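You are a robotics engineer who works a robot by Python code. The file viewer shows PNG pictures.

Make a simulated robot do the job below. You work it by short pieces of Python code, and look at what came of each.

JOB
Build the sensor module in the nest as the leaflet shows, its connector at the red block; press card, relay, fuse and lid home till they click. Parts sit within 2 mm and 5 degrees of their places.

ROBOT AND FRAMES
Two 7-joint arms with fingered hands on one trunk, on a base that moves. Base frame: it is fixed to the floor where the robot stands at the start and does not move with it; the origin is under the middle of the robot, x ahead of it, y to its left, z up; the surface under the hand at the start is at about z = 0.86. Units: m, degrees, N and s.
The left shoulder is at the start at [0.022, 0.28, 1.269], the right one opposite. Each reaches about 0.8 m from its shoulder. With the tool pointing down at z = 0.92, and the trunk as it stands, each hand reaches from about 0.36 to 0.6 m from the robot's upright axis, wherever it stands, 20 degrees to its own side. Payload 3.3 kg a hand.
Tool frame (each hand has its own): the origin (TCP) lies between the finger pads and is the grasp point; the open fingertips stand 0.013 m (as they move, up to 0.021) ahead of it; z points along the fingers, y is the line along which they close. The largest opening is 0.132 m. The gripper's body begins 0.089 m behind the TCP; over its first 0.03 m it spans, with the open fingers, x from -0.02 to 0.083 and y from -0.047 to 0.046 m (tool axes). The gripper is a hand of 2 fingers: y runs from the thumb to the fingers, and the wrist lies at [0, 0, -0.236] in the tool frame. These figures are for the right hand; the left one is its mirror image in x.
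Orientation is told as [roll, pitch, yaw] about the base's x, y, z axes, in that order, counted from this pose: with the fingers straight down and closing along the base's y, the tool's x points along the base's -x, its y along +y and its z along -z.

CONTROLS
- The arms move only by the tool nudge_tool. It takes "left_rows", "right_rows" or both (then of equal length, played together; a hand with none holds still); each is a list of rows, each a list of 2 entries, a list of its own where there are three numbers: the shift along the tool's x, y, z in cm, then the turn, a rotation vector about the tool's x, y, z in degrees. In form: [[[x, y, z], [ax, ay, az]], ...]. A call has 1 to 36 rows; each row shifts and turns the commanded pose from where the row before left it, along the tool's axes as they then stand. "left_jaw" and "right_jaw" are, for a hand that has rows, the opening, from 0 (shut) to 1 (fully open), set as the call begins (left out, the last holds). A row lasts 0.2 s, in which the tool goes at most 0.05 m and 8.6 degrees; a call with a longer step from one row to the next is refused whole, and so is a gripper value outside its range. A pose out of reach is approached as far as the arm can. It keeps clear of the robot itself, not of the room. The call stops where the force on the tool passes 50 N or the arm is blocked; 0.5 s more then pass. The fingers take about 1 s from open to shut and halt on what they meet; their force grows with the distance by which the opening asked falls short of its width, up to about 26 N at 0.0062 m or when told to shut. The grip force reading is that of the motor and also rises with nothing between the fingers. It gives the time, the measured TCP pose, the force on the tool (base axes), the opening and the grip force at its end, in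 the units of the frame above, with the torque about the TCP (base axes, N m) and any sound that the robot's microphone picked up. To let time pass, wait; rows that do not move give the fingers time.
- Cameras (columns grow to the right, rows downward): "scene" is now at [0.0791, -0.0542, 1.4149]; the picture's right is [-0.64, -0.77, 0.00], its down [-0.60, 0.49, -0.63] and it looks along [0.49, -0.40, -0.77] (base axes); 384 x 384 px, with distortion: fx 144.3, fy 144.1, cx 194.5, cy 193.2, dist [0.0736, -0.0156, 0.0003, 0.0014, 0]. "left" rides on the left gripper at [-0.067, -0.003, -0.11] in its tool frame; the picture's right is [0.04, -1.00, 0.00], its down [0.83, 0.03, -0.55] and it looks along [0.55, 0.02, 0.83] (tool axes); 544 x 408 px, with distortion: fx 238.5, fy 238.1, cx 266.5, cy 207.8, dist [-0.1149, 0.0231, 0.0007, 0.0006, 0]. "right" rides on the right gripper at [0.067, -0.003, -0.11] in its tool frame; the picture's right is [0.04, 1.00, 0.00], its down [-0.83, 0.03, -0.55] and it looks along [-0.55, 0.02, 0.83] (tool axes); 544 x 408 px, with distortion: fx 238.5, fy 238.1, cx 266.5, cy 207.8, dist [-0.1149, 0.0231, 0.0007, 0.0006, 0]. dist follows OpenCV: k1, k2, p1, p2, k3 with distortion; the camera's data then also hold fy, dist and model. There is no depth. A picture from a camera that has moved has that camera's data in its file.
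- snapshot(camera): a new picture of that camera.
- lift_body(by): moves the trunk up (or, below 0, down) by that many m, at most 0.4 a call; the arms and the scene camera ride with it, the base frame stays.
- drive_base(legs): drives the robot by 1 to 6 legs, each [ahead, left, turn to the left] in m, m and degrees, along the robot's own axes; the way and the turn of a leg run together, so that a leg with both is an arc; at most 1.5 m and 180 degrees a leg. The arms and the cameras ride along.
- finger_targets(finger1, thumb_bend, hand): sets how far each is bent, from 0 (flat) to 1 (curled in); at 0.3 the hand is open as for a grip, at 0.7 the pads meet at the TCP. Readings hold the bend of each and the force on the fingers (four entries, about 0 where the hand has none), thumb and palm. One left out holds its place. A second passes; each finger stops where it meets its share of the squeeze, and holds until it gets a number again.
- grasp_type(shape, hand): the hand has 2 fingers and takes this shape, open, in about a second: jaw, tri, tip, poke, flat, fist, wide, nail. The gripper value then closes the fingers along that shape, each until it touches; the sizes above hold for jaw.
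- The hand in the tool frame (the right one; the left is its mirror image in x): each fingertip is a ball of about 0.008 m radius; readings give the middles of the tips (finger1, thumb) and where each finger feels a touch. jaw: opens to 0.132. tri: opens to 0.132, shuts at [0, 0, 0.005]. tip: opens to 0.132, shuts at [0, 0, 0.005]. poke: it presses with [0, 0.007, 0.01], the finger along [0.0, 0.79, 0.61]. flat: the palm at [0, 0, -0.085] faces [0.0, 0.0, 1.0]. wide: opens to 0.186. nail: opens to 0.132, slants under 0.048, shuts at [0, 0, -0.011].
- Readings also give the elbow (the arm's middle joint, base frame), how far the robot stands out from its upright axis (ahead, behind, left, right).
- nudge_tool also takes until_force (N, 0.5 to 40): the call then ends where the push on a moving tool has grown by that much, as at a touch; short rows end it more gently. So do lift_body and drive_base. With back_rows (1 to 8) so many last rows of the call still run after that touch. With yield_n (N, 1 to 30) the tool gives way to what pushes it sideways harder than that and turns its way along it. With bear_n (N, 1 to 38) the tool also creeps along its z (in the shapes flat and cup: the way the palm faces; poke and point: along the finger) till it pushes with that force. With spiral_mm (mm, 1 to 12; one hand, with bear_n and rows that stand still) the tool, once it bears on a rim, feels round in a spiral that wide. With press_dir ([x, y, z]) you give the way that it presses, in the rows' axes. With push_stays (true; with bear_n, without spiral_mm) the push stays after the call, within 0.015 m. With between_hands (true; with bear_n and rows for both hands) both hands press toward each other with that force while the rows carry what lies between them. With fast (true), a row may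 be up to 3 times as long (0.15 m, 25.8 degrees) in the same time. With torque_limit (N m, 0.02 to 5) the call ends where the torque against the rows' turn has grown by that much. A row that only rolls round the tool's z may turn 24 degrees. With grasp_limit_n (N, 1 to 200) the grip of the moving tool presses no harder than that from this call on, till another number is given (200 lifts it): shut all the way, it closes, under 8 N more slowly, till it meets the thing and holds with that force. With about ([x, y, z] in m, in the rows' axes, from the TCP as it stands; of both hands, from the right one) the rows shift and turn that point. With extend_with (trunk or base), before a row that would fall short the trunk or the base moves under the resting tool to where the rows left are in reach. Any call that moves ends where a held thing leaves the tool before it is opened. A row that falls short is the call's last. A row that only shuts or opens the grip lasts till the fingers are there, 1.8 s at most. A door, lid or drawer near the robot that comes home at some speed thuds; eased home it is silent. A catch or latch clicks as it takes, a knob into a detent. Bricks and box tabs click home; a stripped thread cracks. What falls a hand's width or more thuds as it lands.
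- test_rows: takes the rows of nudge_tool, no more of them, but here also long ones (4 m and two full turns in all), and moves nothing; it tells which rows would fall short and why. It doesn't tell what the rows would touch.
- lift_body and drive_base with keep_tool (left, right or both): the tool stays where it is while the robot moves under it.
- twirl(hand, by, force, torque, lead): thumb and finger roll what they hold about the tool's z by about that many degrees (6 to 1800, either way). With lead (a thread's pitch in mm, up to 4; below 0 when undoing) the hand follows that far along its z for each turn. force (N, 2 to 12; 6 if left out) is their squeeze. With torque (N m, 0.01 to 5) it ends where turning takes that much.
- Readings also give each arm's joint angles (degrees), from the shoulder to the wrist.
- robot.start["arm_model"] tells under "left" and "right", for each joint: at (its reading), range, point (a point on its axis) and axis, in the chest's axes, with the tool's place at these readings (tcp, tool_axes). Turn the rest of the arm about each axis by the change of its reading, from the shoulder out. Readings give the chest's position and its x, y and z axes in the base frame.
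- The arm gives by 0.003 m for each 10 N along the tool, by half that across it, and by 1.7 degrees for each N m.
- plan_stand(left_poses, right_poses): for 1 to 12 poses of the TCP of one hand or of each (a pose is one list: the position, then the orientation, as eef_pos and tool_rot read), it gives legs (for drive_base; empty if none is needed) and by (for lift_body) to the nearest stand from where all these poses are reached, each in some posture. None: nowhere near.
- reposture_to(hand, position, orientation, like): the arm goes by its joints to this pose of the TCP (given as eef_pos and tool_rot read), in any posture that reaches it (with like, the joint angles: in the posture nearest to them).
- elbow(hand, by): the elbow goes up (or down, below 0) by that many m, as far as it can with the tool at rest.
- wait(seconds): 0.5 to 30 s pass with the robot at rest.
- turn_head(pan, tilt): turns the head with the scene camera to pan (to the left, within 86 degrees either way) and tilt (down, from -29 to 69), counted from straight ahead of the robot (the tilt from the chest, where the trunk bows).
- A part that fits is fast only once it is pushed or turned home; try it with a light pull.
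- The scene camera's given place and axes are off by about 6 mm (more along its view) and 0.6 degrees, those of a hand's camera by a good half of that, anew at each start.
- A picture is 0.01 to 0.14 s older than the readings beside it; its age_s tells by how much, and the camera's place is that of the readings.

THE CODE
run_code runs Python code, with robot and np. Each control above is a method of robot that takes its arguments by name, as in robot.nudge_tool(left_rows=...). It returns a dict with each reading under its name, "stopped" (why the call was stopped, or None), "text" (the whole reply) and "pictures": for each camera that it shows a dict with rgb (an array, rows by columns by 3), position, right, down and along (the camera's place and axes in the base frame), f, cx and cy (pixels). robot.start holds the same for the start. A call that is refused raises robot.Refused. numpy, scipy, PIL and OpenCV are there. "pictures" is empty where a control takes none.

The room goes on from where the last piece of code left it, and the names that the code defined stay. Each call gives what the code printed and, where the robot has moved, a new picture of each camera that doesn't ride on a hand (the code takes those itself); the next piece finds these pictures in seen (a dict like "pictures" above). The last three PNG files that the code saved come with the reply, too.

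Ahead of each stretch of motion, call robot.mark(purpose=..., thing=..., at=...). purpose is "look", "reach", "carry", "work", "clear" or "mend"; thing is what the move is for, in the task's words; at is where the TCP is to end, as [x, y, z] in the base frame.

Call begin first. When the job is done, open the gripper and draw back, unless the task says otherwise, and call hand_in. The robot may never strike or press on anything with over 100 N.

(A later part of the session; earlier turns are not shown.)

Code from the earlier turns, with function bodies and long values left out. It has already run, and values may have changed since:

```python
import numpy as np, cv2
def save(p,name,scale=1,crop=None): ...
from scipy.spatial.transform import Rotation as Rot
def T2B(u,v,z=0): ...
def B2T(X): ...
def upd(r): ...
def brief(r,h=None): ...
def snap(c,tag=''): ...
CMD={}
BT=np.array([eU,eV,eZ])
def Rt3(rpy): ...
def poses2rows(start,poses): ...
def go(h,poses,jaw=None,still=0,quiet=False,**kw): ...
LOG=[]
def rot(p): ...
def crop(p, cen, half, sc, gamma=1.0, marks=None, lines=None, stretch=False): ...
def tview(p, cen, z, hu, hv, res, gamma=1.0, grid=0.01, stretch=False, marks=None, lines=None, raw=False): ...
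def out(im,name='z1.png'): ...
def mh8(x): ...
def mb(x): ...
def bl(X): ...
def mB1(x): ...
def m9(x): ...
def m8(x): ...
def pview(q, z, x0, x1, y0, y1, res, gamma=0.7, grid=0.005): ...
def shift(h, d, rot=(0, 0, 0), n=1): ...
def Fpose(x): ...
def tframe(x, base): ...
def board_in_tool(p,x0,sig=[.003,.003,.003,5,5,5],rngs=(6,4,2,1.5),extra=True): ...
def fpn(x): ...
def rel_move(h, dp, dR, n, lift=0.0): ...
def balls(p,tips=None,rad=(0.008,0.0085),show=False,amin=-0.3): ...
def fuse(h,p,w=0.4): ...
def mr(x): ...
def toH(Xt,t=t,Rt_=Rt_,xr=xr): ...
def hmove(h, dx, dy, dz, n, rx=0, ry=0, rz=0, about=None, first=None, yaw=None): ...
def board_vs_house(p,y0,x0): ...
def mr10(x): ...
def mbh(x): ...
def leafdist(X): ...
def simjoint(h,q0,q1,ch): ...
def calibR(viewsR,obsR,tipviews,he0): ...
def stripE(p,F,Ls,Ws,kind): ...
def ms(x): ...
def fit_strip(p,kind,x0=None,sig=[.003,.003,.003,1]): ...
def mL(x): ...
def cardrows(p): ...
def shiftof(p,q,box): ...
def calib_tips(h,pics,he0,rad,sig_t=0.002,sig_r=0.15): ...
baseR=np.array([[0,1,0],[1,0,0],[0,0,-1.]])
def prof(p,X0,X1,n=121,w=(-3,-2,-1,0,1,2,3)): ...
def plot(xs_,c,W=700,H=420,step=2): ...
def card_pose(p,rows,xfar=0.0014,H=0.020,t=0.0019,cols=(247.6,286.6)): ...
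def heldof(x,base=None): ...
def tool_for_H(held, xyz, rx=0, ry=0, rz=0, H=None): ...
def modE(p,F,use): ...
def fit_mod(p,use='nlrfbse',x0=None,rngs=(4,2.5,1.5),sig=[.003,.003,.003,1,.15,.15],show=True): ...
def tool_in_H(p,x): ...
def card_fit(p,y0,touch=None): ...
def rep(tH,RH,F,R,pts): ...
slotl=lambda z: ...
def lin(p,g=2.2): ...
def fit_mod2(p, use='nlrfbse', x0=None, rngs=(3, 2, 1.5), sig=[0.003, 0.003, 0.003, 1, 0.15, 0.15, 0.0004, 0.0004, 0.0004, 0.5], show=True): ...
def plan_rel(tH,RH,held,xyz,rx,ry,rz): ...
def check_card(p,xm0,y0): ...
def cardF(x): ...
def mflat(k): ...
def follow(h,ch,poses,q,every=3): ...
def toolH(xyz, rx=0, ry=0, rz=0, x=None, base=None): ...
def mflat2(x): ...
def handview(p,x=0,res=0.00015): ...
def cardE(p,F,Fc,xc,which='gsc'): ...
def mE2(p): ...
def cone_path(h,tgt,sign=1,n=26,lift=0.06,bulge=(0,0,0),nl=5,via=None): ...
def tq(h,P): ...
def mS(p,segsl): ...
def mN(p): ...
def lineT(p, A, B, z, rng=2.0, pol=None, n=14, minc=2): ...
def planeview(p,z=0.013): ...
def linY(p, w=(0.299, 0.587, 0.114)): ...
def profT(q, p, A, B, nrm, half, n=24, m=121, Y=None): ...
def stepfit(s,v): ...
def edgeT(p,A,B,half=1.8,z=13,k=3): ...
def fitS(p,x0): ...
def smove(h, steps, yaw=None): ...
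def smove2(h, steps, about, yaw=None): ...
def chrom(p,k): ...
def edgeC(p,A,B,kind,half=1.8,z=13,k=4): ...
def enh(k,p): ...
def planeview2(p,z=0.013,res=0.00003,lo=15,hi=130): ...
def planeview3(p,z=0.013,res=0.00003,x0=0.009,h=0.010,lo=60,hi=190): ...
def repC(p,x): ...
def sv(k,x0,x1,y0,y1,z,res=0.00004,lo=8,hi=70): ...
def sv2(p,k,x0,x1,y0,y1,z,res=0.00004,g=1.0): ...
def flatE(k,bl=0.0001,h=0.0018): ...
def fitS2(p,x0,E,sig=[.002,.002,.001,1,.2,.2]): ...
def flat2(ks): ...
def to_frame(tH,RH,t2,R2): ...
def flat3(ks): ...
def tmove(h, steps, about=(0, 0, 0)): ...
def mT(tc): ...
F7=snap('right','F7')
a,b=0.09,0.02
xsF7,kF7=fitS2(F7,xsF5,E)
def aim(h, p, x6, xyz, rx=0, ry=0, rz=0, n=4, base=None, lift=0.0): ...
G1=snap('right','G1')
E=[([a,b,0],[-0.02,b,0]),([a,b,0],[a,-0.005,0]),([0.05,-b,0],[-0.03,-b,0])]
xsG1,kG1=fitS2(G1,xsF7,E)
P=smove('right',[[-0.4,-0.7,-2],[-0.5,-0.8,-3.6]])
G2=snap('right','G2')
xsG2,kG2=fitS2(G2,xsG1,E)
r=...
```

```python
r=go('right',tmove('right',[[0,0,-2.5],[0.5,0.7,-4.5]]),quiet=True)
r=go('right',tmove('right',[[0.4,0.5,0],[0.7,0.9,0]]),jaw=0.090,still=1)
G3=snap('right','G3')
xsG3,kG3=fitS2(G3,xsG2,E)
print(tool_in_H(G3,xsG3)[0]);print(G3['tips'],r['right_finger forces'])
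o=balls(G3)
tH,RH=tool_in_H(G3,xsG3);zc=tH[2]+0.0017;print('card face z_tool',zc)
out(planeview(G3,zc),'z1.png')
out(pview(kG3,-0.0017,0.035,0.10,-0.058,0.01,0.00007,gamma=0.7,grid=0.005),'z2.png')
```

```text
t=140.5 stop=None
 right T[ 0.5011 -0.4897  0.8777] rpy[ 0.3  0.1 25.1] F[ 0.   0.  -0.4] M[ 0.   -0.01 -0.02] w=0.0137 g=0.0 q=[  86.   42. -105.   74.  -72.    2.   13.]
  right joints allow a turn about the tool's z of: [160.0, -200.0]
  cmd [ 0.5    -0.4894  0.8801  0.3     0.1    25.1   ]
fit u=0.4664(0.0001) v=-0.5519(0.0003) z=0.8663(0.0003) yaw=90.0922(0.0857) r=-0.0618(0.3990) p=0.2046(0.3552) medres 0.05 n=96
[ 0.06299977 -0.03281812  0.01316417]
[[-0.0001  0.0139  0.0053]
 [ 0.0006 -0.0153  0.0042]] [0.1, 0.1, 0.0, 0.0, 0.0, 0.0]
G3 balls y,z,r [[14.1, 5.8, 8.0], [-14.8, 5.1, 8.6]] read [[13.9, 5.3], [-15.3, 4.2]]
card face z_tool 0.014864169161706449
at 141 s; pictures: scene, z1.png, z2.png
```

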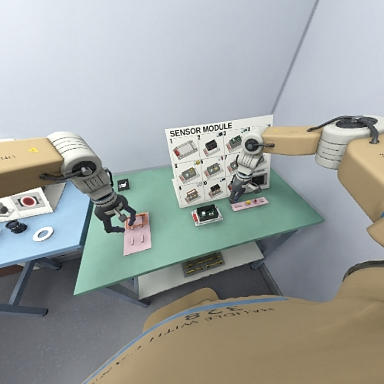

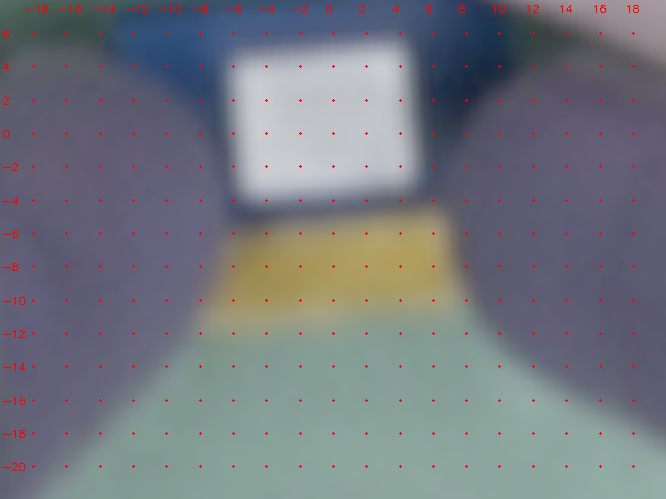

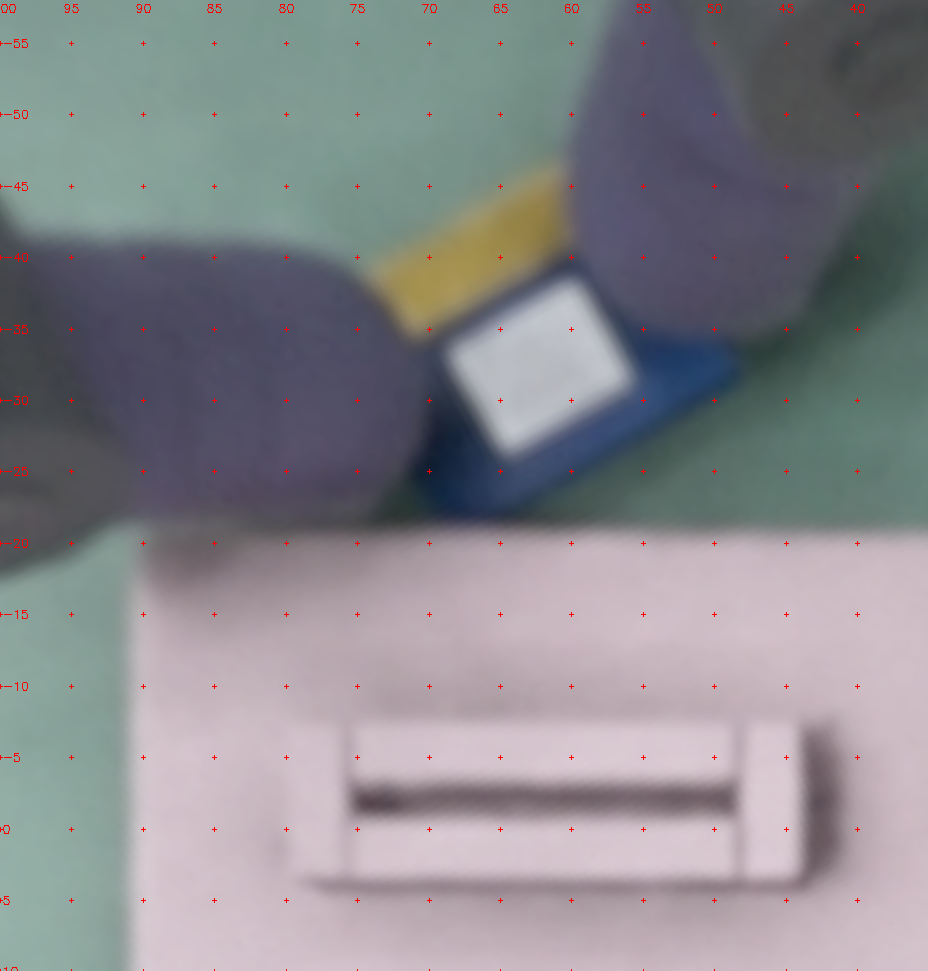

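```python
r=go('right',tmove('right',[[0,0,1.5]]),still=4,bear_n=4.5)
G4=snap('right','G4')
xsG4,kG4=fitS2(G4,xsG3,E)
tH,RH=tool_in_H(G4,xsG4);zc=tH[2]+0.0017;print(tH,'card face z_tool',zc)
print(G4['tips'],r['right_finger forces'])
out(planeview(G4,zc),'z1.png')
```

```text
t=141.7 stop=None
 right T[ 0.4991 -0.4898  0.8738] rpy[ 0.3  0.  25.2] F[-0.   1.6  4. ] M[ 0.06 -0.02  0.04] w=0.0152 g=2.5 q=[  86.   42. -106.   73.  -71.    2.   12.]
  left_mean force: [0.23, -0.14, -0.01]
  right_mean force: [0.06, 0.4, 3.92]
  right_touch: [[-0.0002, 0.0103, 0.0105], [0.0003, -0.0138, 0.0111]]
  right joints allow a turn about the tool's z of: [170.0, -200.0]
  cmd [ 0.4991 -0.4898  0.8738  0.3     0.     25.2   ]
fit u=0.4660(0.0001) v=-0.5529(0.0003) z=0.8660(0.0003) yaw=90.1677(0.0846) r=-0.0528(0.3930) p=0.2358(0.3579) medres 0.05 n=96
[ 0.06355184 -0.03269897  0.00972794] card face z_tool 0.011427935519622196
[[-0.0004  0.013   0.0038]
 [-0.0006 -0.0138  0.0033]] [2.9, 0.0, 0.0, 0.0, 2.4, 0.0]
at 142 s; pictures: scene, z1.png
```

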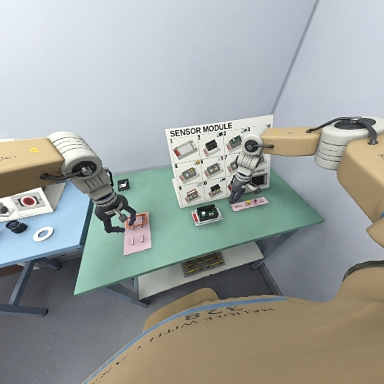

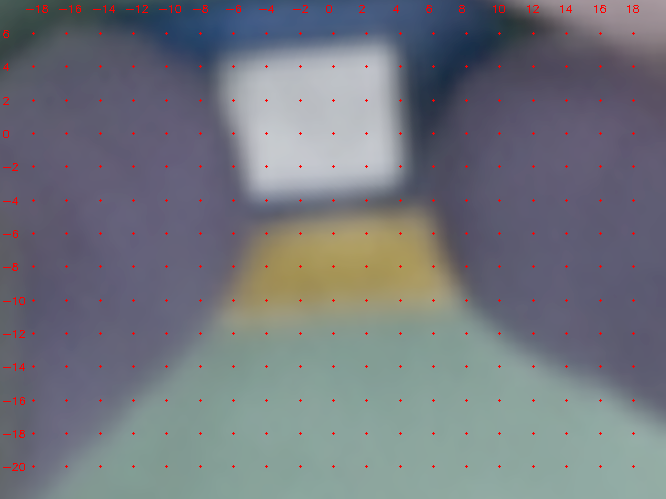

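```python
r=go('right',[],jaw=0.0,still=5,bear_n=3.5,grasp_limit_n=3.5)
G5=snap('right','G5')
xsG5,kG5=fitS2(G5,xsG4,E)
tH,RH=tool_in_H(G5,xsG5);zc=tH[2]+0.0017;print(tH,'card face z_tool',zc)
print(G5['tips'],r['right_finger forces'])
out(planeview(G5,zc),'z1.png')
```

```text
t=142.9 stop=None
 right T[ 0.4989 -0.4898  0.8738] rpy[ 0.3  0.1 25.2] F[-0.1 -1.1  3.4] M[-0.02  0.   -0.02] w=0.0145 g=3.2 q=[  86.   42. -105.   73.  -71.    2.   12.]
  left_mean force: [0.03, 0.15, 0.01]
  right_mean force: [0.08, 0.88, 3.43]
  right_touch: [[-0.0001, 0.0109, 0.0125], [0.0009, -0.013, 0.0125]]
  right joints allow a turn about the tool's z of: [170.0, -200.0]
  cmd [ 0.4989 -0.4898  0.8738  0.3     0.1    25.2   ]
fit u=0.4660(0.0001) v=-0.5529(0.0003) z=0.8660(0.0003) yaw=90.1680(0.0840) r=-0.0531(0.3934) p=0.2104(0.3459) medres 0.05 n=96
[ 0.0636733  -0.03263343  0.00969935] card face z_tool 0.011399345299063918
[[-0.0004  0.013   0.0038]
 [-0.0006 -0.0138  0.0033]] [2.1, 0.0, 0.0, 0.0, 3.5, 0.0]
at 143 s; pictures: scene, z1.png
```

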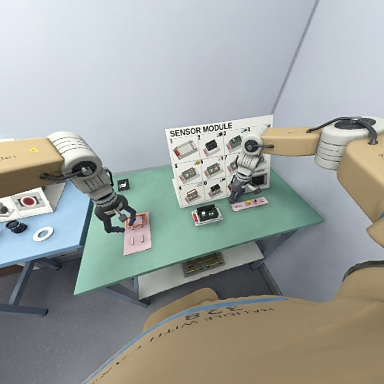

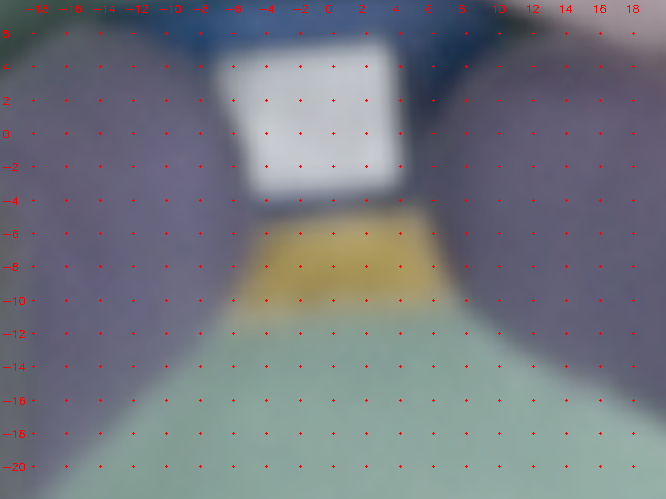

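```python
r=go('right',[],jaw=0.0,still=5,bear_n=2.0,grasp_limit_n=5.5)
G6=snap('right','G6')
xsG6,kG6=fitS2(G6,xsG4,E)
tH,RH=tool_in_H(G6,xsG6);zc=tH[2]+0.0017;print(tH,'card face z_tool',zc)
print(G6['tips'],r['right_finger forces'])
o=balls(G5);o=balls(G6)
out(planeview(G6,zc),'z1.png')
```

```text
t=144.2 stop=None
 right T[ 0.4991 -0.4904  0.8743] rpy[ 0.3  0.1 25.2] F[-0.8 -0.3  2.9] M[-0.03  0.04  0.02] w=0.0122 g=2.6 q=[  86.   42. -105.   73.  -71.    2.   12.]
  left_mean force: [0.02, -0.03, 0.09]
  right_mean force: [0.09, 0.25, 2.91]
  right_touch: [[-0.0006, 0.0098, 0.0123], [0.0003, -0.0134, 0.014]]
  right joints allow a turn about the tool's z of: [160.0, -200.0]
  cmd [ 0.4991 -0.4904  0.8743  0.3     0.1    25.2   ]
fit u=0.4660(0.0001) v=-0.5523(0.0003) z=0.8663(0.0003) yaw=90.0634(0.0924) r=-0.0463(0.3909) p=0.4214(0.4307) medres 0.04 n=96
[ 0.06282792 -0.03277996  0.01053023] card face z_tool 0.012230226282005036
[[-0.0003  0.0115  0.0049]
 [ 0.0002 -0.0121  0.0043]] [2.3, 0.0, 0.1, 0.0, 3.3, 0.0]
G5 balls y,z,r [[13.0, 5.0, 8.0], [-13.2, 4.0, 8.7]] read [[13.0, 3.8], [-13.8, 3.3]]
G6 balls y,z,r [[10.1, 5.7, 7.0], [-12.7, 4.2, 8.6]] read [[11.5, 4.9], [-12.1, 4.3]]
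at 144 s; pictures: scene, z1.png
```

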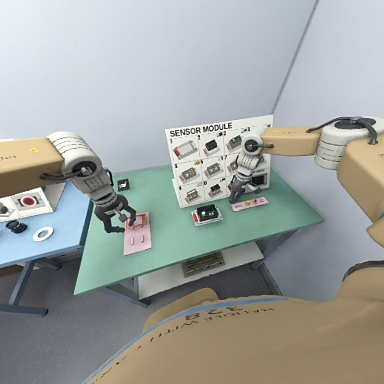

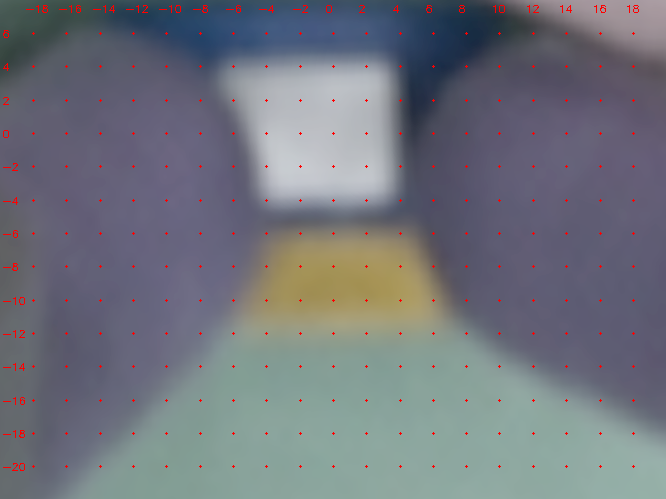

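```python
P=smove('right',[[0,-0.3,2],[0,-0.6,6],[0,-1,13],[0,-1,22]])
robot.mark(purpose='mend',thing='card',at=P[-1][0].tolist())
r=go('right',P,jaw=0.0,still=1,grasp_limit_n=4.0)
G7=snap('right','G7')
print(G7['tips'],r['right_finger forces'])
o=balls(G7)
out(planeview(G7,0.012),'z1.png')
out(crop(G7,(272,185),(60,45),9,gamma=0.7)[0],'z2.png')
```

```text
t=145.5 stop=None
 right T[ 0.5002 -0.4901  0.897 ] rpy[ 0.3  0.1 25.1] F[-0.1  0.2  0.8] M[-0.03 -0.02 -0.02] w=0.0112 g=2.7 q=[  90.   43. -108.   76.  -72.    4.   14.]
  right_touch: [[0.0004, 0.0099, 0.0134], [-0.0001, -0.0125, 0.0139]]
  right joints allow a turn about the tool's z of: [160.0, -200.0]
  cmd [ 0.5001 -0.4904  0.8963  0.3     0.1    25.2   ]
[[ 0.0004  0.0105  0.0037]
 [ 0.0002 -0.0121  0.0043]] [0.6, 0.1, 0.0, 0.0, 0.6, 0.1]
G7 balls y,z,r [[10.1, 5.6, 7.3], [-12.8, 4.7, 8.6]] read [[10.5, 3.7], [-12.1, 4.3]]
at 146 s; pictures: scene, z1.png, z2.png
```

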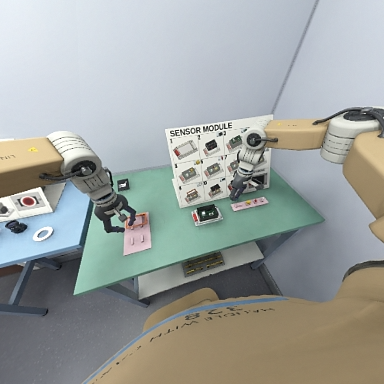

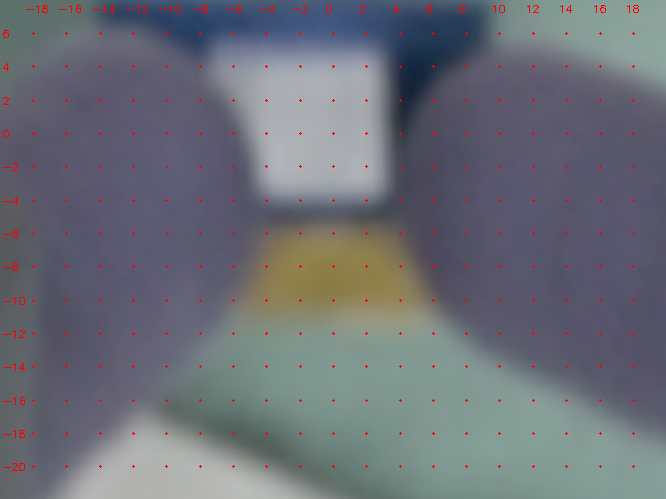

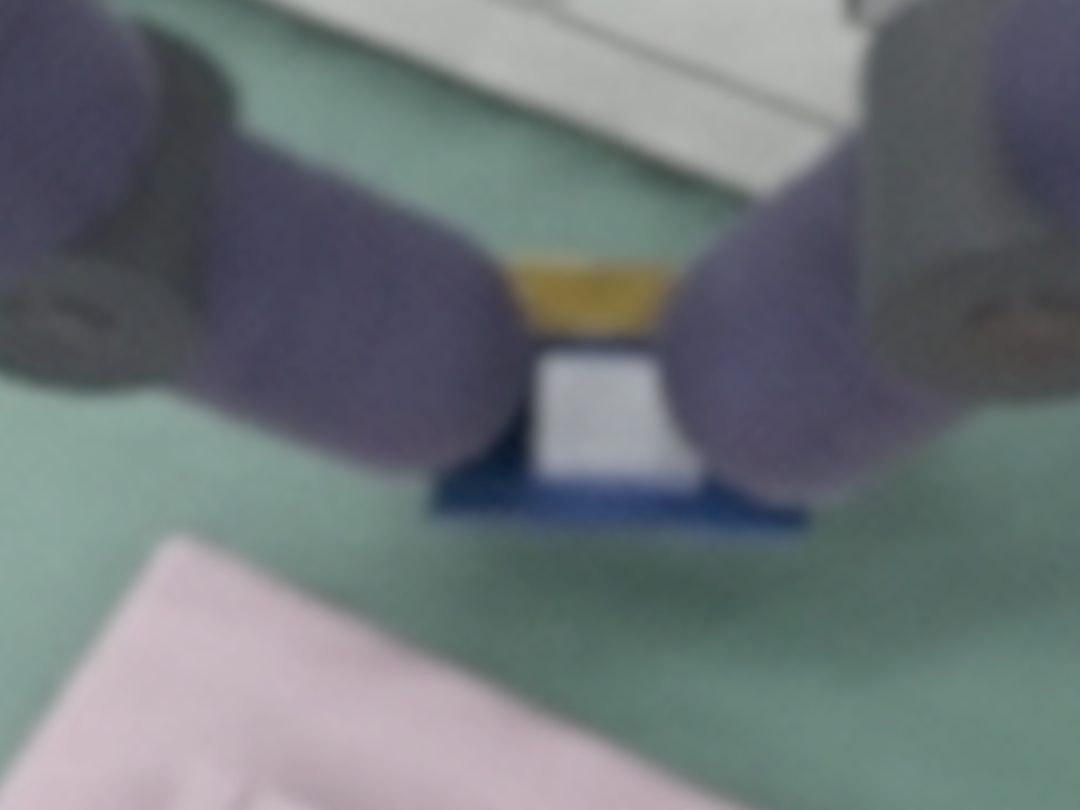

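```python
P=smove('right',[[0,1,5],[0,3,13],[0,5,21],[0,6,26]])
r=go('right',P,jaw=0.0,still=1,grasp_limit_n=5.2)
G8=snap('right','G8')
print(G8['tips'],r['right_finger forces'])
o=balls(G8)
out(planeview(G8,0.012),'z1.png')
P=cone_path('right',[0.452,-0.4926,0.915,0,80,180],-1,n=26,lift=0.025,nl=2,bulge=(-0.01,0,0.02))
print(tq('right',P))
for p_,R_ in P[::3]: print(B2T(p_).round(3),(BT@R_[:,2]).round(2),(BT@R_[:,0]).round(2))
```

```text
t=146.7 stop=None
 right T[ 0.4942 -0.4897  0.9221] rpy[ 0.3  0.1 25.1] F[ 0.1 -0.3  0.1] M[ 0.01  0.01 -0.01] w=0.0112 g=2.6 q=[  96.   44. -112.   81.  -73.    7.   18.]
  right_touch: [[0.0005, 0.0101, 0.0129], [0.0008, -0.0115, 0.0131]]
  right joints allow a turn about the tool's z of: [160.0, -200.0]
  cmd [ 0.4941 -0.4904  0.9223  0.3     0.1    25.2   ]
[[ 0.0004  0.0105  0.0037]
 [ 0.0002 -0.0121  0.0043]] [0.6, 0.1, 0.0, 0.1, 0.6, 0.1]
G8 balls y,z,r [[10.1, 5.8, 7.3], [-12.9, 4.4, 8.8]] read [[10.5, 3.7], [-12.1, 4.3]]
every row is in reach
[ 0.494 -0.49   0.935] [-0.  0. -1.] [-0.9  -0.43  0.  ]
[ 0.491 -0.49   0.949] [-0.02  0.1  -1.  ] [-0.95 -0.32 -0.01]
[ 0.482 -0.491  0.952] [-0.    0.37 -0.93] [-1.  0.  0.]
[ 0.474 -0.491  0.954] [ 0.1   0.59 -0.8 ] [-0.94  0.31  0.11]
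[ 0.467 -0.491  0.953] [ 0.28  0.73 -0.62] [-0.79  0.55  0.29]
[ 0.461 -0.492  0.95 ] [ 0.49  0.75 -0.44] [-0.56  0.66  0.5 ]
[ 0.457 -0.492  0.943] [ 0.71  0.65 -0.28] [-0.3   0.64  0.71]
[ 0.455 -0.492  0.934] [ 0.87  0.45 -0.18] [-0.07  0.48  0.88]
[ 0.453 -0.492  0.923] [ 0.97  0.19 -0.15] [0.11 0.21 0.97]
[ 0.452 -0.493  0.915] [ 0.98 -0.   -0.17] [ 0.17 -0.    0.98]
at 147 s; pictures: scene, z1.png
```

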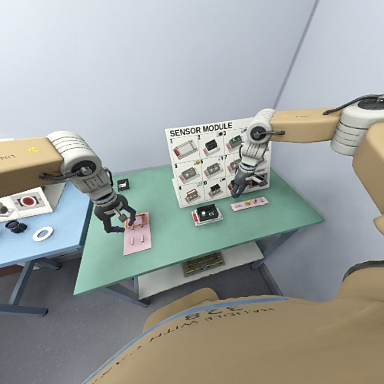

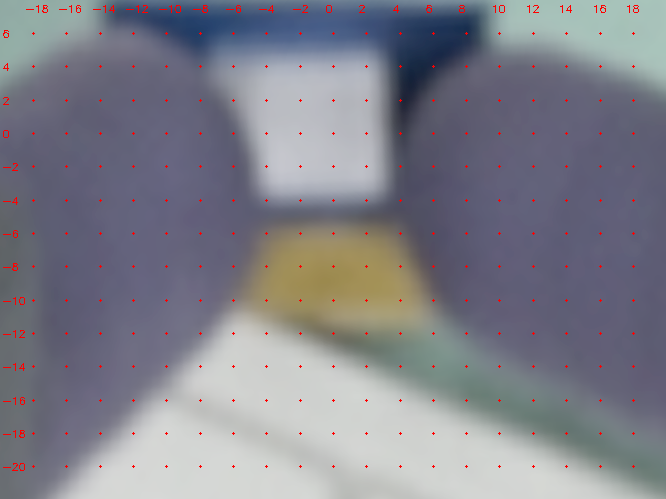

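```python
for i in range(len(LOG)-9,len(LOG)):
    h,p,R,r=LOG[i];print(i,r['right_bend'],'w%.1f g%.1f'%(r['right_width']*1000,r['right_finger_force']),(np.array(r['right_fingertips'])[:,1:]*1000).round(1).tolist(),r['right_finger forces'],r['right_shape'])
print(LOG[-3][3]['text'])
print(robot.finger_targets.__doc__)
```

```text
60 [0.65, 0.65] w15.2 g0.1 [[16.2, 5.0], [-15.5, 4.1]] [0.1, 0.0, 0.0, 0.0, 0.0, 0.0] jaw
61 [0.66, 0.65] w15.5 g0.0 [[15.5, 5.2], [-15.5, 4.1]] [3.4, 0.0, 0.0, 0.1, 1.5, 0.0] jaw
62 [0.65, 0.65] w15.2 g0.0 [[17.2, 6.2], [-15.5, 4.1]] [0.0, 0.0, 0.0, 0.0, 0.0, 0.1] jaw
63 [0.67, 0.66] w13.7 g0.0 [[13.9, 5.3], [-15.3, 4.2]] [0.1, 0.1, 0.0, 0.0, 0.0, 0.0] jaw
64 [0.67, 0.66] w15.2 g2.5 [[13.0, 3.8], [-13.8, 3.3]] [2.9, 0.0, 0.0, 0.0, 2.4, 0.0] jaw
65 [0.68, 0.66] w14.5 g3.2 [[13.0, 3.8], [-13.8, 3.3]] [2.1, 0.0, 0.0, 0.0, 3.5, 0.0] jaw
66 [0.68, 0.67] w12.2 g2.6 [[11.5, 4.9], [-12.1, 4.3]] [2.3, 0.0, 0.1, 0.0, 3.3, 0.0] jaw
67 [0.69, 0.67] w11.2 g2.7 [[10.5, 3.7], [-12.1, 4.3]] [0.6, 0.1, 0.0, 0.0, 0.6, 0.1] jaw
68 [0.69, 0.67] w11.2 g2.6 [[10.5, 3.7], [-12.1, 4.3]] [0.6, 0.1, 0.0, 0.1, 0.6, 0.1] jaw
time_s: 144.2
left_eef_pos: [0.435, -0.1341, 0.932]
left_tool_rot: [0.1, -3.5, -161.4]
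left_force: [0.1, -0.2, 0.2]
left_mean force: [0.02, -0.03, 0.09]
left_moment: [-0.02, -0.04, -0.02]
left_width: 0.0149
left_finger_force: 0.1
left_shape: jaw
left_bend: [0.65, 0.66]
left_finger forces: [0.0, 0.0, 0.1, 0.0, 0.0, 0.0]
left_fingertips: [[-0.001, 0.0153, 0.0049], [0.0007, -0.0167, 0.0047]]
left_joint angles: [97.0, -1.1, -114.3, 64.3, -70.0, 19.5, 95.4]
left_elbow: [0.3383, 0.0373, 1.297]
right_eef_pos: [0.3499, -0.6059, 0.8743]
right_tool_rot: [0.3, 0.1, 9.7]
right_force: [-0.9, -0.1, 2.9]
right_mean force: [0.09, 0.25, 2.91]
right_moment: [-0.02, 0.05, 0.02]
right_width: 0.0122
right_finger_force: 2.6
right_shape: jaw
right_bend: [0.68, 0.67]
right_finger forces: [2.3, 0.0, 0.1, 0.0, 3.3, 0.0]
right_fingertips: [[-0.0003, 0.0115, 0.0049], [0.0002, -0.0121, 0.0043]]
right_touch: [[-0.0006, 0.0098, 0.0123], [0.0003, -0.0134, 0.014]]
right_joint angles: [86.0, 42.0, -105.4, 73.1, -71.2, 2.0, 12.3]
right_elbow: [0.1633, -0.644, 1.2468]
right joints allow a turn about the tool's z of: [160.0, -200.0]
trunk travel left (down, up): [-0.556, 0.205]
robot x, y, heading: [-0.0118, -0.1523, -10.1]
stands out: [0.499, 0.3, 0.339, 0.525]
chest position: [-0.0057, -0.156, 1.2742]
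chest axes: [[0.9849, -0.1726, -0.0139], [0.1726, 0.985, 0.0013], [0.0135, -0.0037, 0.9999]]
head pan, tilt: [-21.9, 48.1]
None
at 147 s; pictures: none, as the robot has not moved
```

```python
r=upd(robot.finger_targets(finger1=0.697,thumb_bend=0.680,hand='right'));brief(r,'right')
print(r['right_bend'],r['right_finger forces'],r['right_fingertips'])
G9=snap('right','G9');o=balls(G9)
out(planeview(G9,0.012),'z1.png')
```

```text
t=147.6 stop=None
 right T[ 0.4942 -0.4896  0.922 ] rpy[ 0.3  0.1 25.2] F[ 0.4 -0.5 -0.6] M[0.   0.02 0.  ] w=0.0073 g=2.5 q=[  96.   44. -112.   81.  -73.    7.   18.]
  left_mean force: [-0.06, -0.03, 0.13]
  right_mean force: [-0.18, -0.14, -0.14]
  right_touch: [[-0.0003, 0.0086, 0.0152], [0.0013, -0.0137, 0.0151]]
[0.69, 0.69] [2.1, 0.0, 0.1, 0.0, 2.2, 0.0] [[-0.0002, 0.0108, 0.0054], [-0.0002, -0.0132, 0.0065]]
G9 balls y,z,r [[9.6, 7.4, 7.9], [-13.4, 6.0, 8.9]] read [[10.8, 5.4], [-13.2, 6.5]]
at 148 s; pictures: scene, z1.png
```

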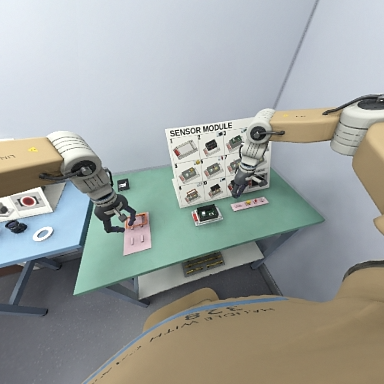

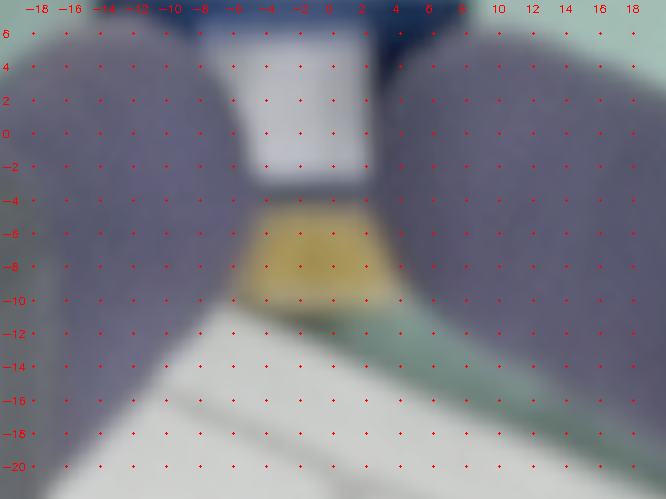

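```python
P=cone_path('right',[0.4515,-0.4960,0.902,0,80,180],-1,n=27,lift=0.0,nl=0,bulge=(-0.01,0,0.035))
print(tq('right',P))
for p_,R_ in P[::3]+P[-3:]: print(B2T(p_).round(3),(BT@R_[:,2]).round(2),(BT@R_[:,1]).round(2))
robot.mark(purpose='mend',thing='card',at=P[-1][0].tolist())
r=go('right',P,still=2)
print(r['right_bend'],r['right_finger forces'],r['right_fingertips'])
G10=snap('right','G10');o=balls(G10)
out(crop(G10,(272,185),(110,75),5,gamma=0.7)[0],'z1.png')
out(planeview(G10,0.014),'z2.png')
```

```text
every row is in reach
[ 0.493 -0.49   0.923] [-0.01  0.03 -1.  ] [-0.4   0.92  0.03]
[ 0.485 -0.491  0.933] [-0.02  0.27 -0.96] [-0.12  0.96  0.27]
[ 0.477 -0.492  0.941] [ 0.05  0.51 -0.86] [0.19 0.84 0.51]
[ 0.47  -0.492  0.947] [ 0.19  0.68 -0.71] [0.46 0.57 0.68]
[ 0.464 -0.493  0.947] [ 0.39  0.75 -0.53] [0.63 0.21 0.75]
[ 0.459 -0.494  0.943] [ 0.6   0.72 -0.36] [ 0.67 -0.2   0.71]
[ 0.456 -0.494  0.935] [ 0.79  0.57 -0.23] [ 0.59 -0.57  0.57]
[ 0.453 -0.495  0.922] [ 0.92  0.35 -0.16] [ 0.39 -0.85  0.35]
[ 0.452 -0.496  0.907] [ 0.98  0.09 -0.16] [ 0.1  -0.99  0.09]
[ 0.452 -0.496  0.907] [ 0.98  0.09 -0.16] [ 0.1  -0.99  0.09]
[ 0.452 -0.496  0.903] [ 0.99  0.02 -0.17] [ 0.03 -1.    0.02]
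[ 0.451 -0.496  0.902] [ 0.98 -0.   -0.17] [-0. -1. -0.]
t=150.7 stop=stopped in row 14 (right hand): the held thing left the tool; the commanded pose is now the measured one
 right T[ 0.4665 -0.4921  0.9477] rpy[ 50.9  18.8 -37.6] F[-0.3  0.4 -0.3] M[ 0.02 -0.01 -0.05] w=0.0057 g=0.0 q=[ 59.  81. -84.  90. -28.  36.  71.]
  right joints allow a turn about the tool's z of: [100.0, -250.0]
  stopped in row 14 (right hand): the held thing left the tool; the commanded pose is now the measured one
  cmd [  0.4665  -0.4921   0.9477  50.9     18.8    -37.6   ]
[0.69, 0.68] [0.1, 0.1, 0.0, 0.0, 0.1, 0.1] [[-0.0001, 0.0092, 0.005], [-0.0003, -0.0123, 0.0048]]
G10 balls y,z,r [[9.2, 5.5, 7.8], [-12.4, 5.1, 8.7]] read [[9.2, 5.0], [-12.3, 4.8]]
at 151 s; pictures: scene, z1.png, z2.png
```

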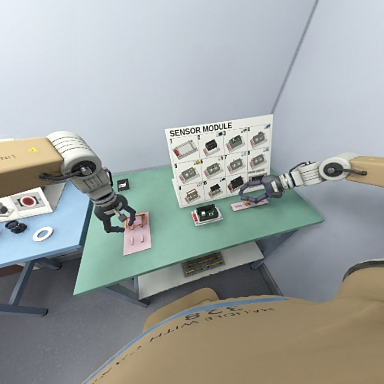

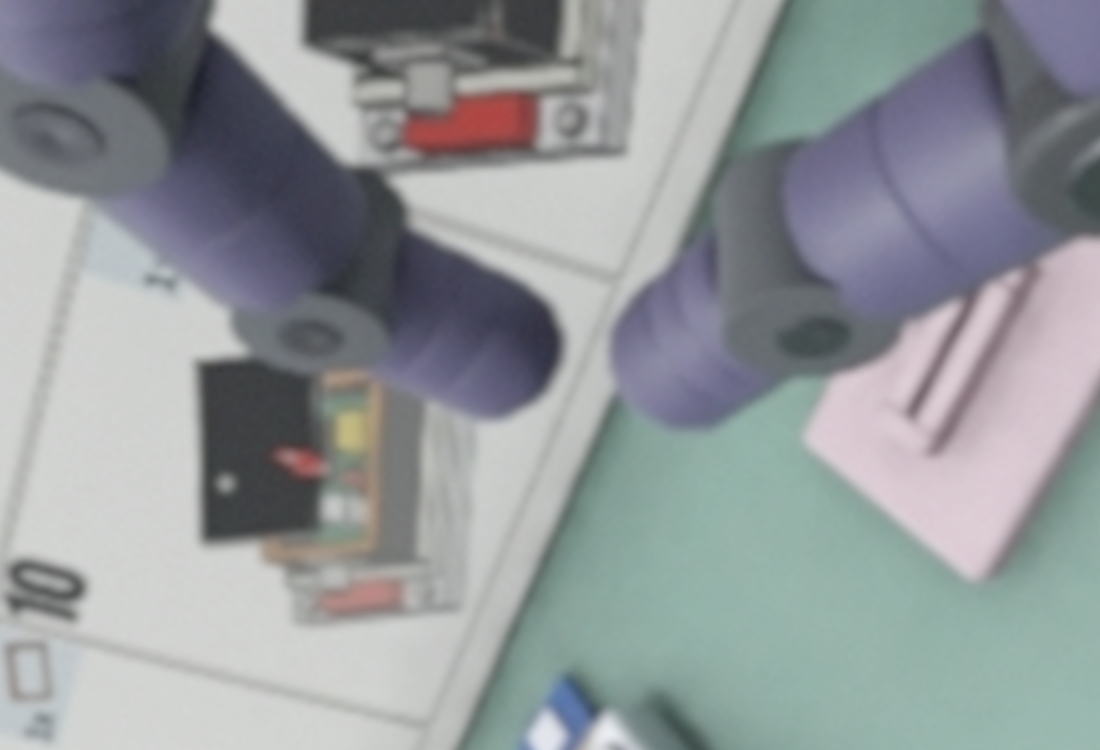

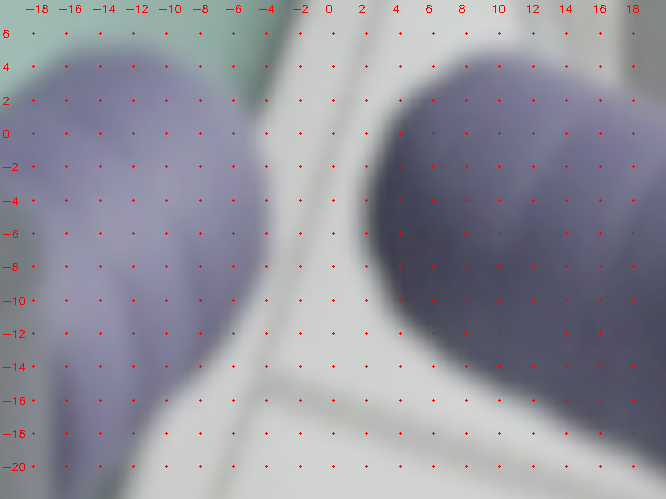

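```python
print(r['text'][-900:])
out(cv2.resize(rot(G10),None,fx=2.2,fy=2.2,interpolation=cv2.INTER_CUBIC),'z1.png')
sc=snap('scene','drop');save(sc,'z2.png',8,crop=(170,180,290,250))
out(tview(G10,(0.50,-0.39),0.863,0.05,0.07,0.00013,gamma=0.7),'z3.png')
```

```text
5989, 0.9477]
right_tool_rot: [50.9, 18.8, -53.1]
right_force: [-0.2, 0.5, -0.3]
right_moment: [0.02, -0.02, -0.05]
right_width: 0.0057
right_finger_force: 0.0
right_shape: fingers
right_bend: [0.69, 0.68]
right_finger forces: [0.1, 0.1, 0.0, 0.0, 0.1, 0.1]
right_fingertips: [[-0.0001, 0.0092, 0.005], [-0.0003, -0.0123, 0.0048]]
right_joint angles: [58.9, 80.6, -84.5, 89.9, -27.8, 36.1, 70.7]
right_elbow: [-0.0212, -0.7203, 1.2371]
right joints allow a turn about the tool's z of: [100.0, -250.0]
trunk travel left (down, up): [-0.555, 0.206]
robot x, y, heading: [-0.0118, -0.1523, -10.2]
stands out: [0.5, 0.3, 0.338, 0.619]
chest position: [-0.0054, -0.156, 1.2723]
chest axes: [[0.9848, -0.1729, -0.0141], [0.1729, 0.9849, 0.002], [0.0136, -0.0044, 0.9999]]
head pan, tilt: [-21.9, 48.1]
stopped in row 14 (right hand): the held thing left the tool; the commanded pose is now the measured one
at 151 s; pictures: z1.png, z2.png, z3.png
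```

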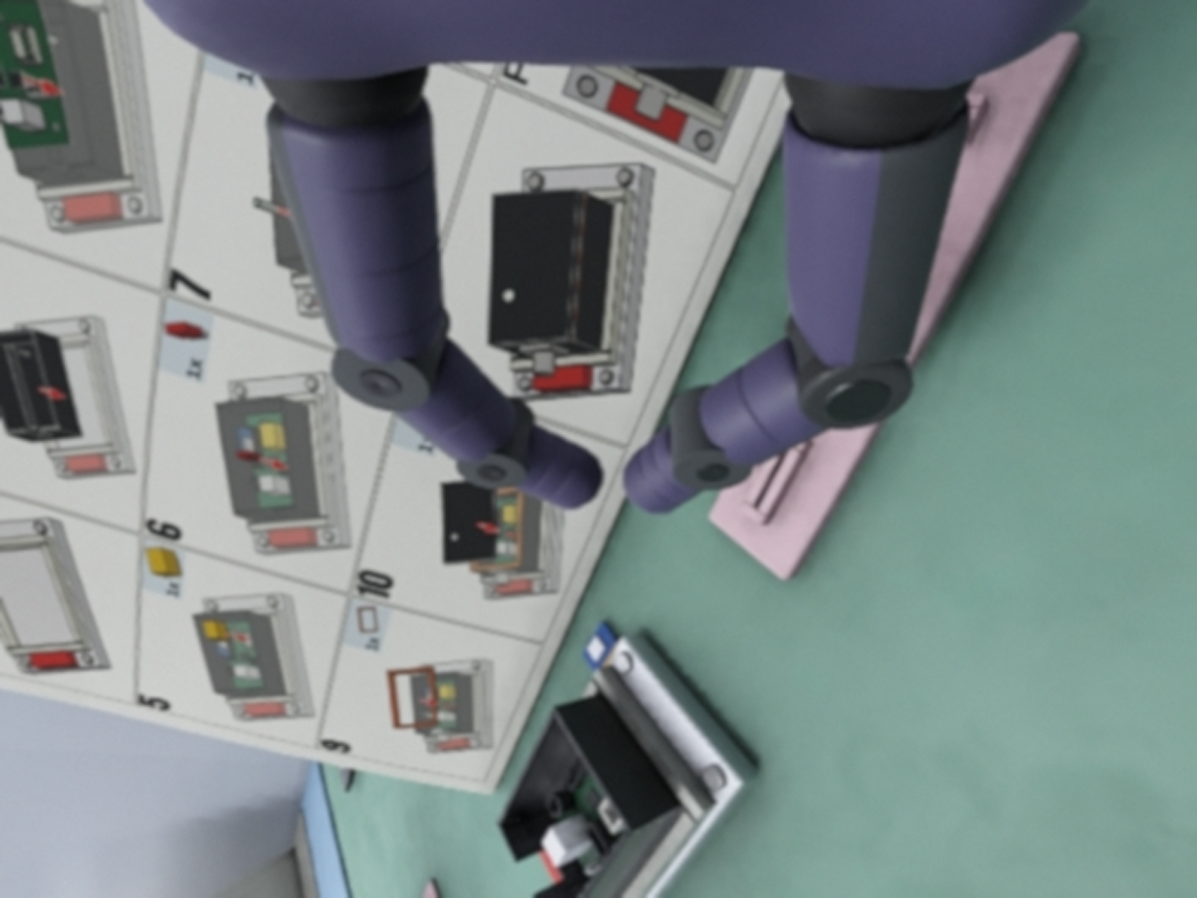

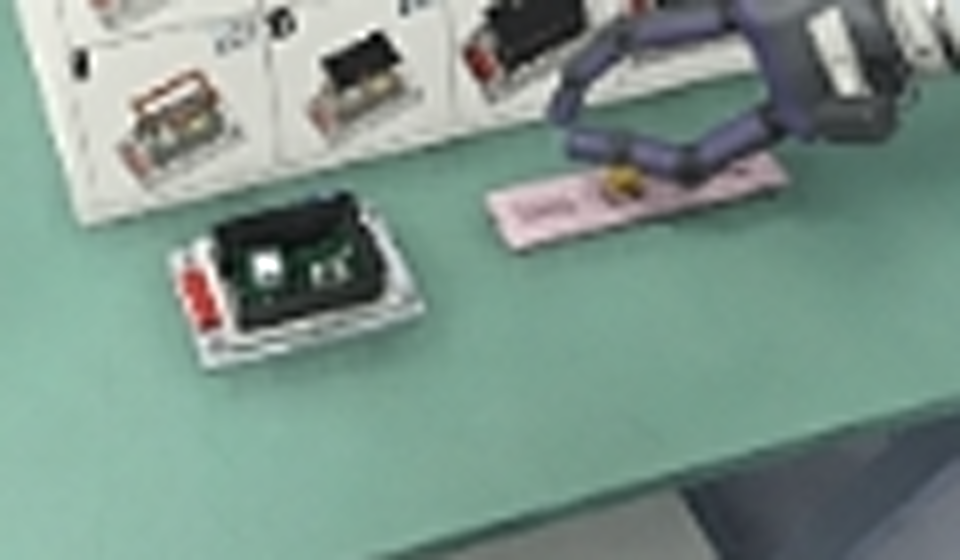

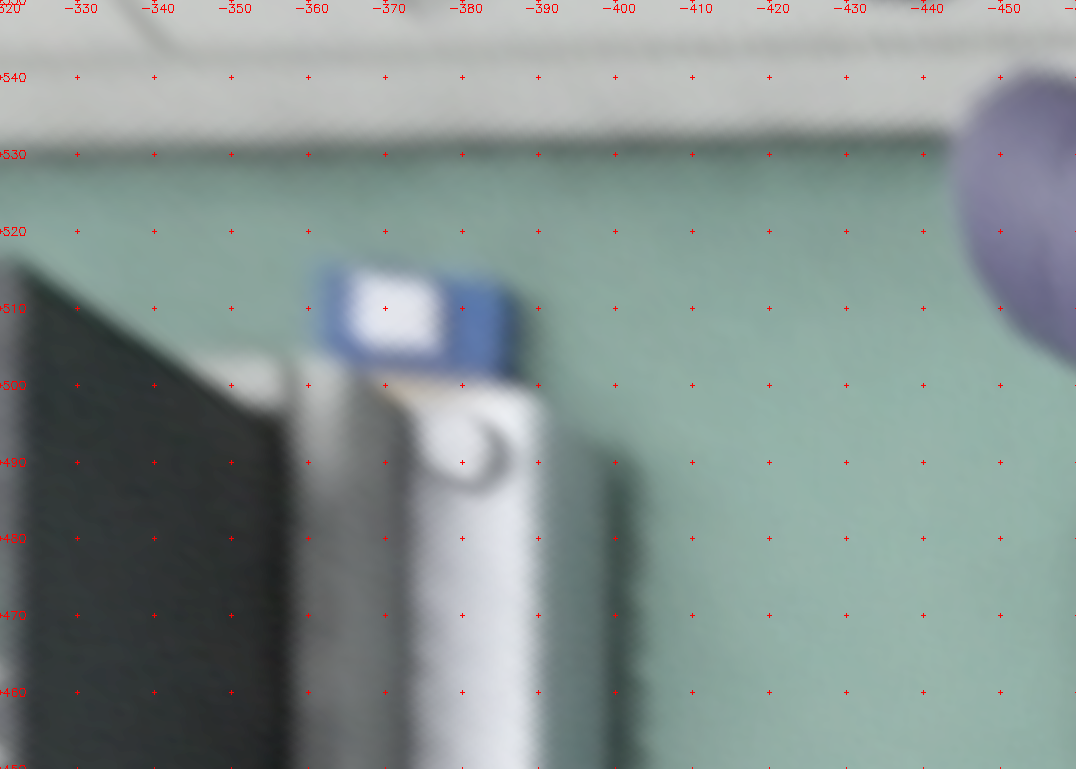

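```python
def slerp_to(h,tgt,n,bulge=(0,0,0),ramp=2.0):
    p0,Ra=CMD[h];pT,RT=T2B(*tgt[:3]),Rt3(tgt[3:]);rv=Rot.from_matrix(RT@Ra.T).as_rotvec()
    k=np.arange(n)+0.5;w=np.minimum(1,np.minimum(k,n-k)/ramp);s=np.cumsum(w)/w.sum()
    return [(p0+(pT-p0)*t+BT.T@np.array(bulge)*np.sin(np.pi*t),Rot.from_rotvec(rv*t).as_matrix()@Ra) for t in s]
P=slerp_to('right',[0.500,-0.378,0.932,0,0,-4],11,bulge=(-0.005,0,0.008))
print(tq('right',P),np.abs(np.array(poses2rows(CMD['right'],P))).max(axis=0))
robot.mark(purpose='mend',thing='card',at=P[-1][0].tolist())
r=go('right',P)
r=upd(robot.grasp_type(shape='nail',hand='right'));brief(r,'right')
H1=snap('right','H1')
out(crop(H1,(272,170),(110,85),5,gamma=0.7)[0],'z1.png')
out(tview(H1,(0.50,-0.375),0.8638,0.035,0.045,0.00009,gamma=0.7,grid=0.005),'z2.png')
```

```text
every row is in reach [[0.5386 1.237  0.8915]
 [6.0521 0.2516 4.3812]]
t=153.4 stop=None
 right T[ 0.5018 -0.3773  0.9327] rpy[ 0.1 -0.5 -3.8] F[ 0.5  0.1 -0.2] M[-0.01 -0.    0.03] w=0.0058 g=0.1 q=[  96.   28. -111.   81.  -72.    7.   62.]
  right joints allow a turn about the tool's z of: [110.0, -250.0]
  cmd [ 0.5   -0.378  0.932 -0.     0.    -4.   ]
t=154.3 stop=None
 right T[ 0.5012 -0.377   0.9324] rpy[-0.3 -0.2 -3.9] F[-0.5 -0.9 -0.3] M[ 0.04 -0.02  0.  ] w=0.1218 g=0.1 q=[  96.   28. -111.   80.  -73.    7.   62.]
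at 154 s; pictures: scene, z1.png, z2.png
```

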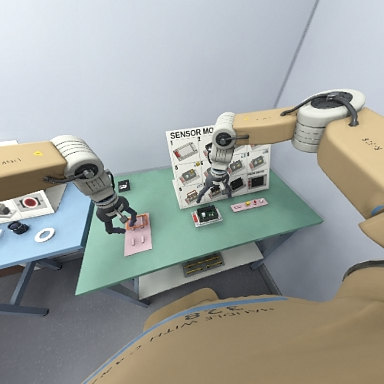

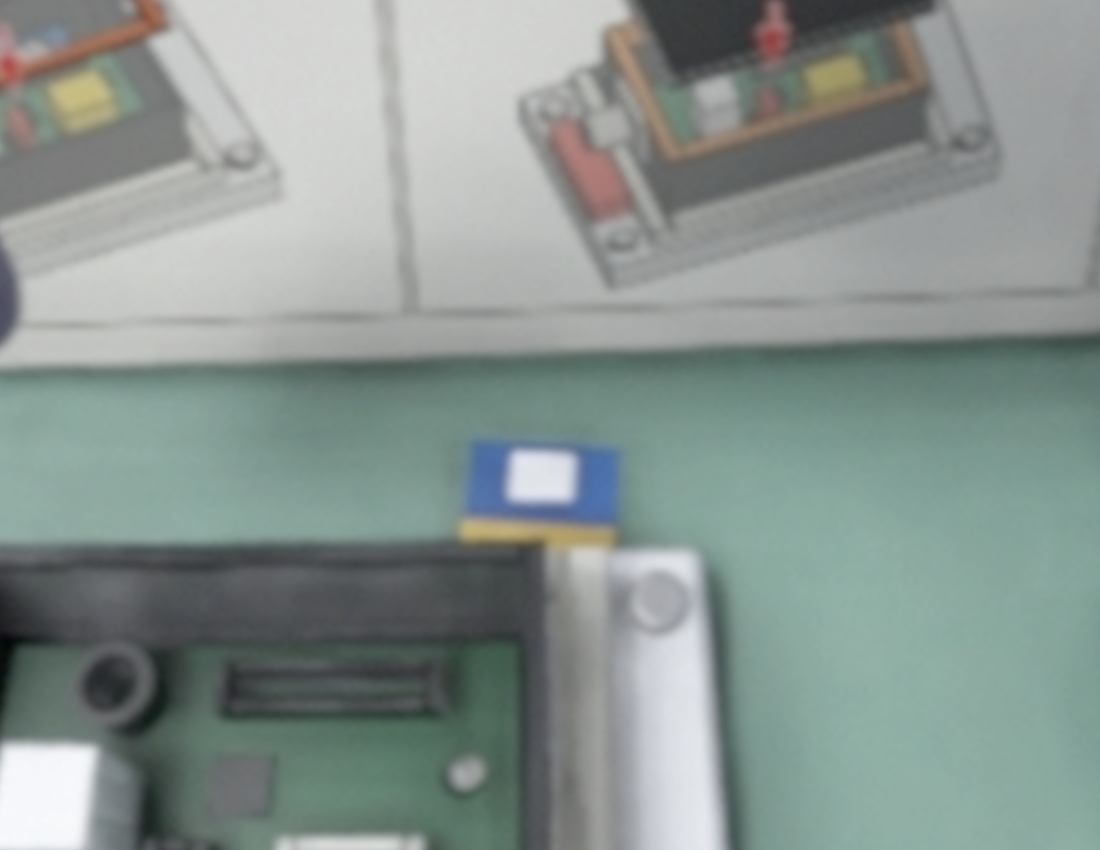

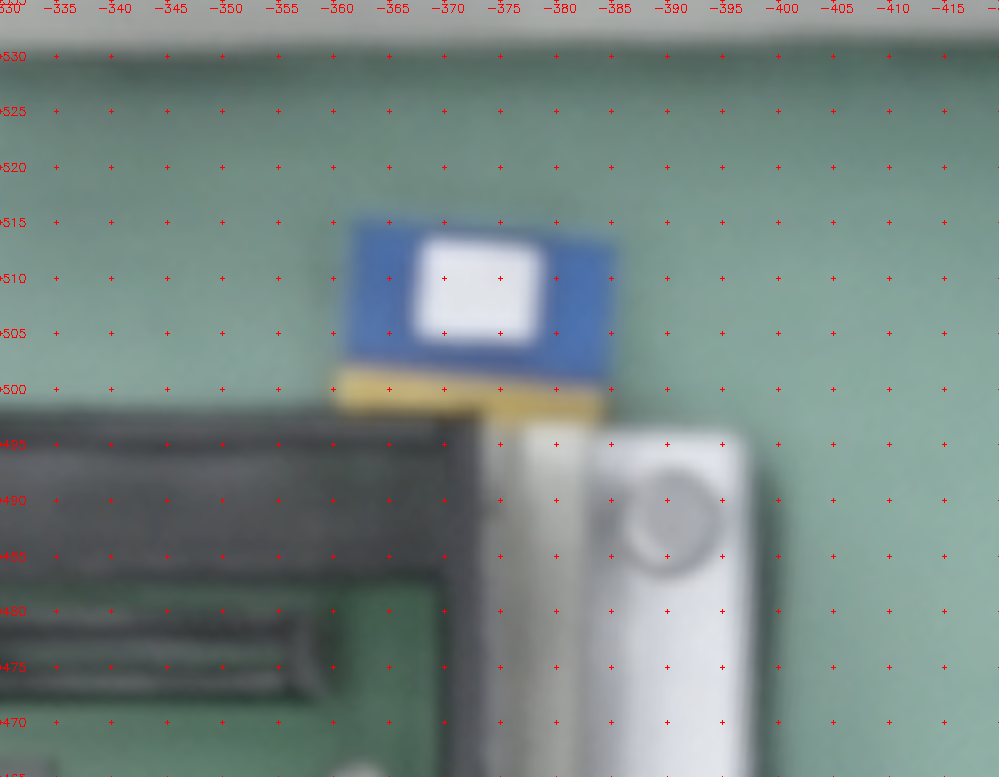

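```python
fuse('right',H1)
P=slerp_to('right',[0.5065,-0.373,0.888,0,0,-5.3],8)
robot.mark(purpose='mend',thing='card',at=T2B(0.5065,-0.373,0.857).tolist())
r=go('right',P,jaw=0.215,still=1,grasp_limit_n=5)
print(r['right_fingertips'])
P=slerp_to('right',[0.5065,-0.373,0.866,0,0,-5.3],4)
if r['right_fingertips'][0][2]<-0.008: r=go('right',P,still=1)
H2=snap('right','H2');print(H2['tips'])
out(crop(H2,(272,175),(110,85),5,gamma=0.7)[0],'z1.png')
out(tview(H2,(0.505,-0.373),0.8638,0.025,0.04,0.00008,gamma=0.7,grid=0.005),'z2.png')
```

```text
act [0.5004, -0.3777, 0.9322, -0.1616, -0.1311, -3.9377] diff [0.4, 0.3, 0.2, -0.2, -0.1, 0.1]
t=156.7 stop=None
 right T[ 0.507  -0.3721  0.8879] rpy[ 0.4  0.1 -5.4] F[-0.  -0.3 -0.8] M[ 0.01  0.01 -0.01] w=0.0302 g=0.0 q=[  92.   25. -116.   74.  -65.    8.   62.]
  right joints allow a turn about the tool's z of: [120.0, -250.0]
  cmd [ 0.5065 -0.373   0.888   0.      0.     -5.3   ]
[[0.0004, 0.0222, -0.0109], [-0.0001, -0.022, -0.0112]]
t=157.8 stop=None
 right T[ 0.5057 -0.3733  0.8666] rpy[ 0.3  0.1 -5.4] F[-0.1  0.2 -0.3] M[ 0.01 -0.01 -0.03] w=0.0299 g=0.1 q=[  89.   24. -117.   71.  -63.    7.   61.]
  right joints allow a turn about the tool's z of: [120.0, -250.0]
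  cmd [ 0.5065 -0.373   0.866   0.      0.     -5.3   ]
[[ 0.0004  0.0222 -0.0109]
 [-0.0001 -0.022  -0.0112]]
at 158 s; pictures: scene, z1.png, z2.png
```

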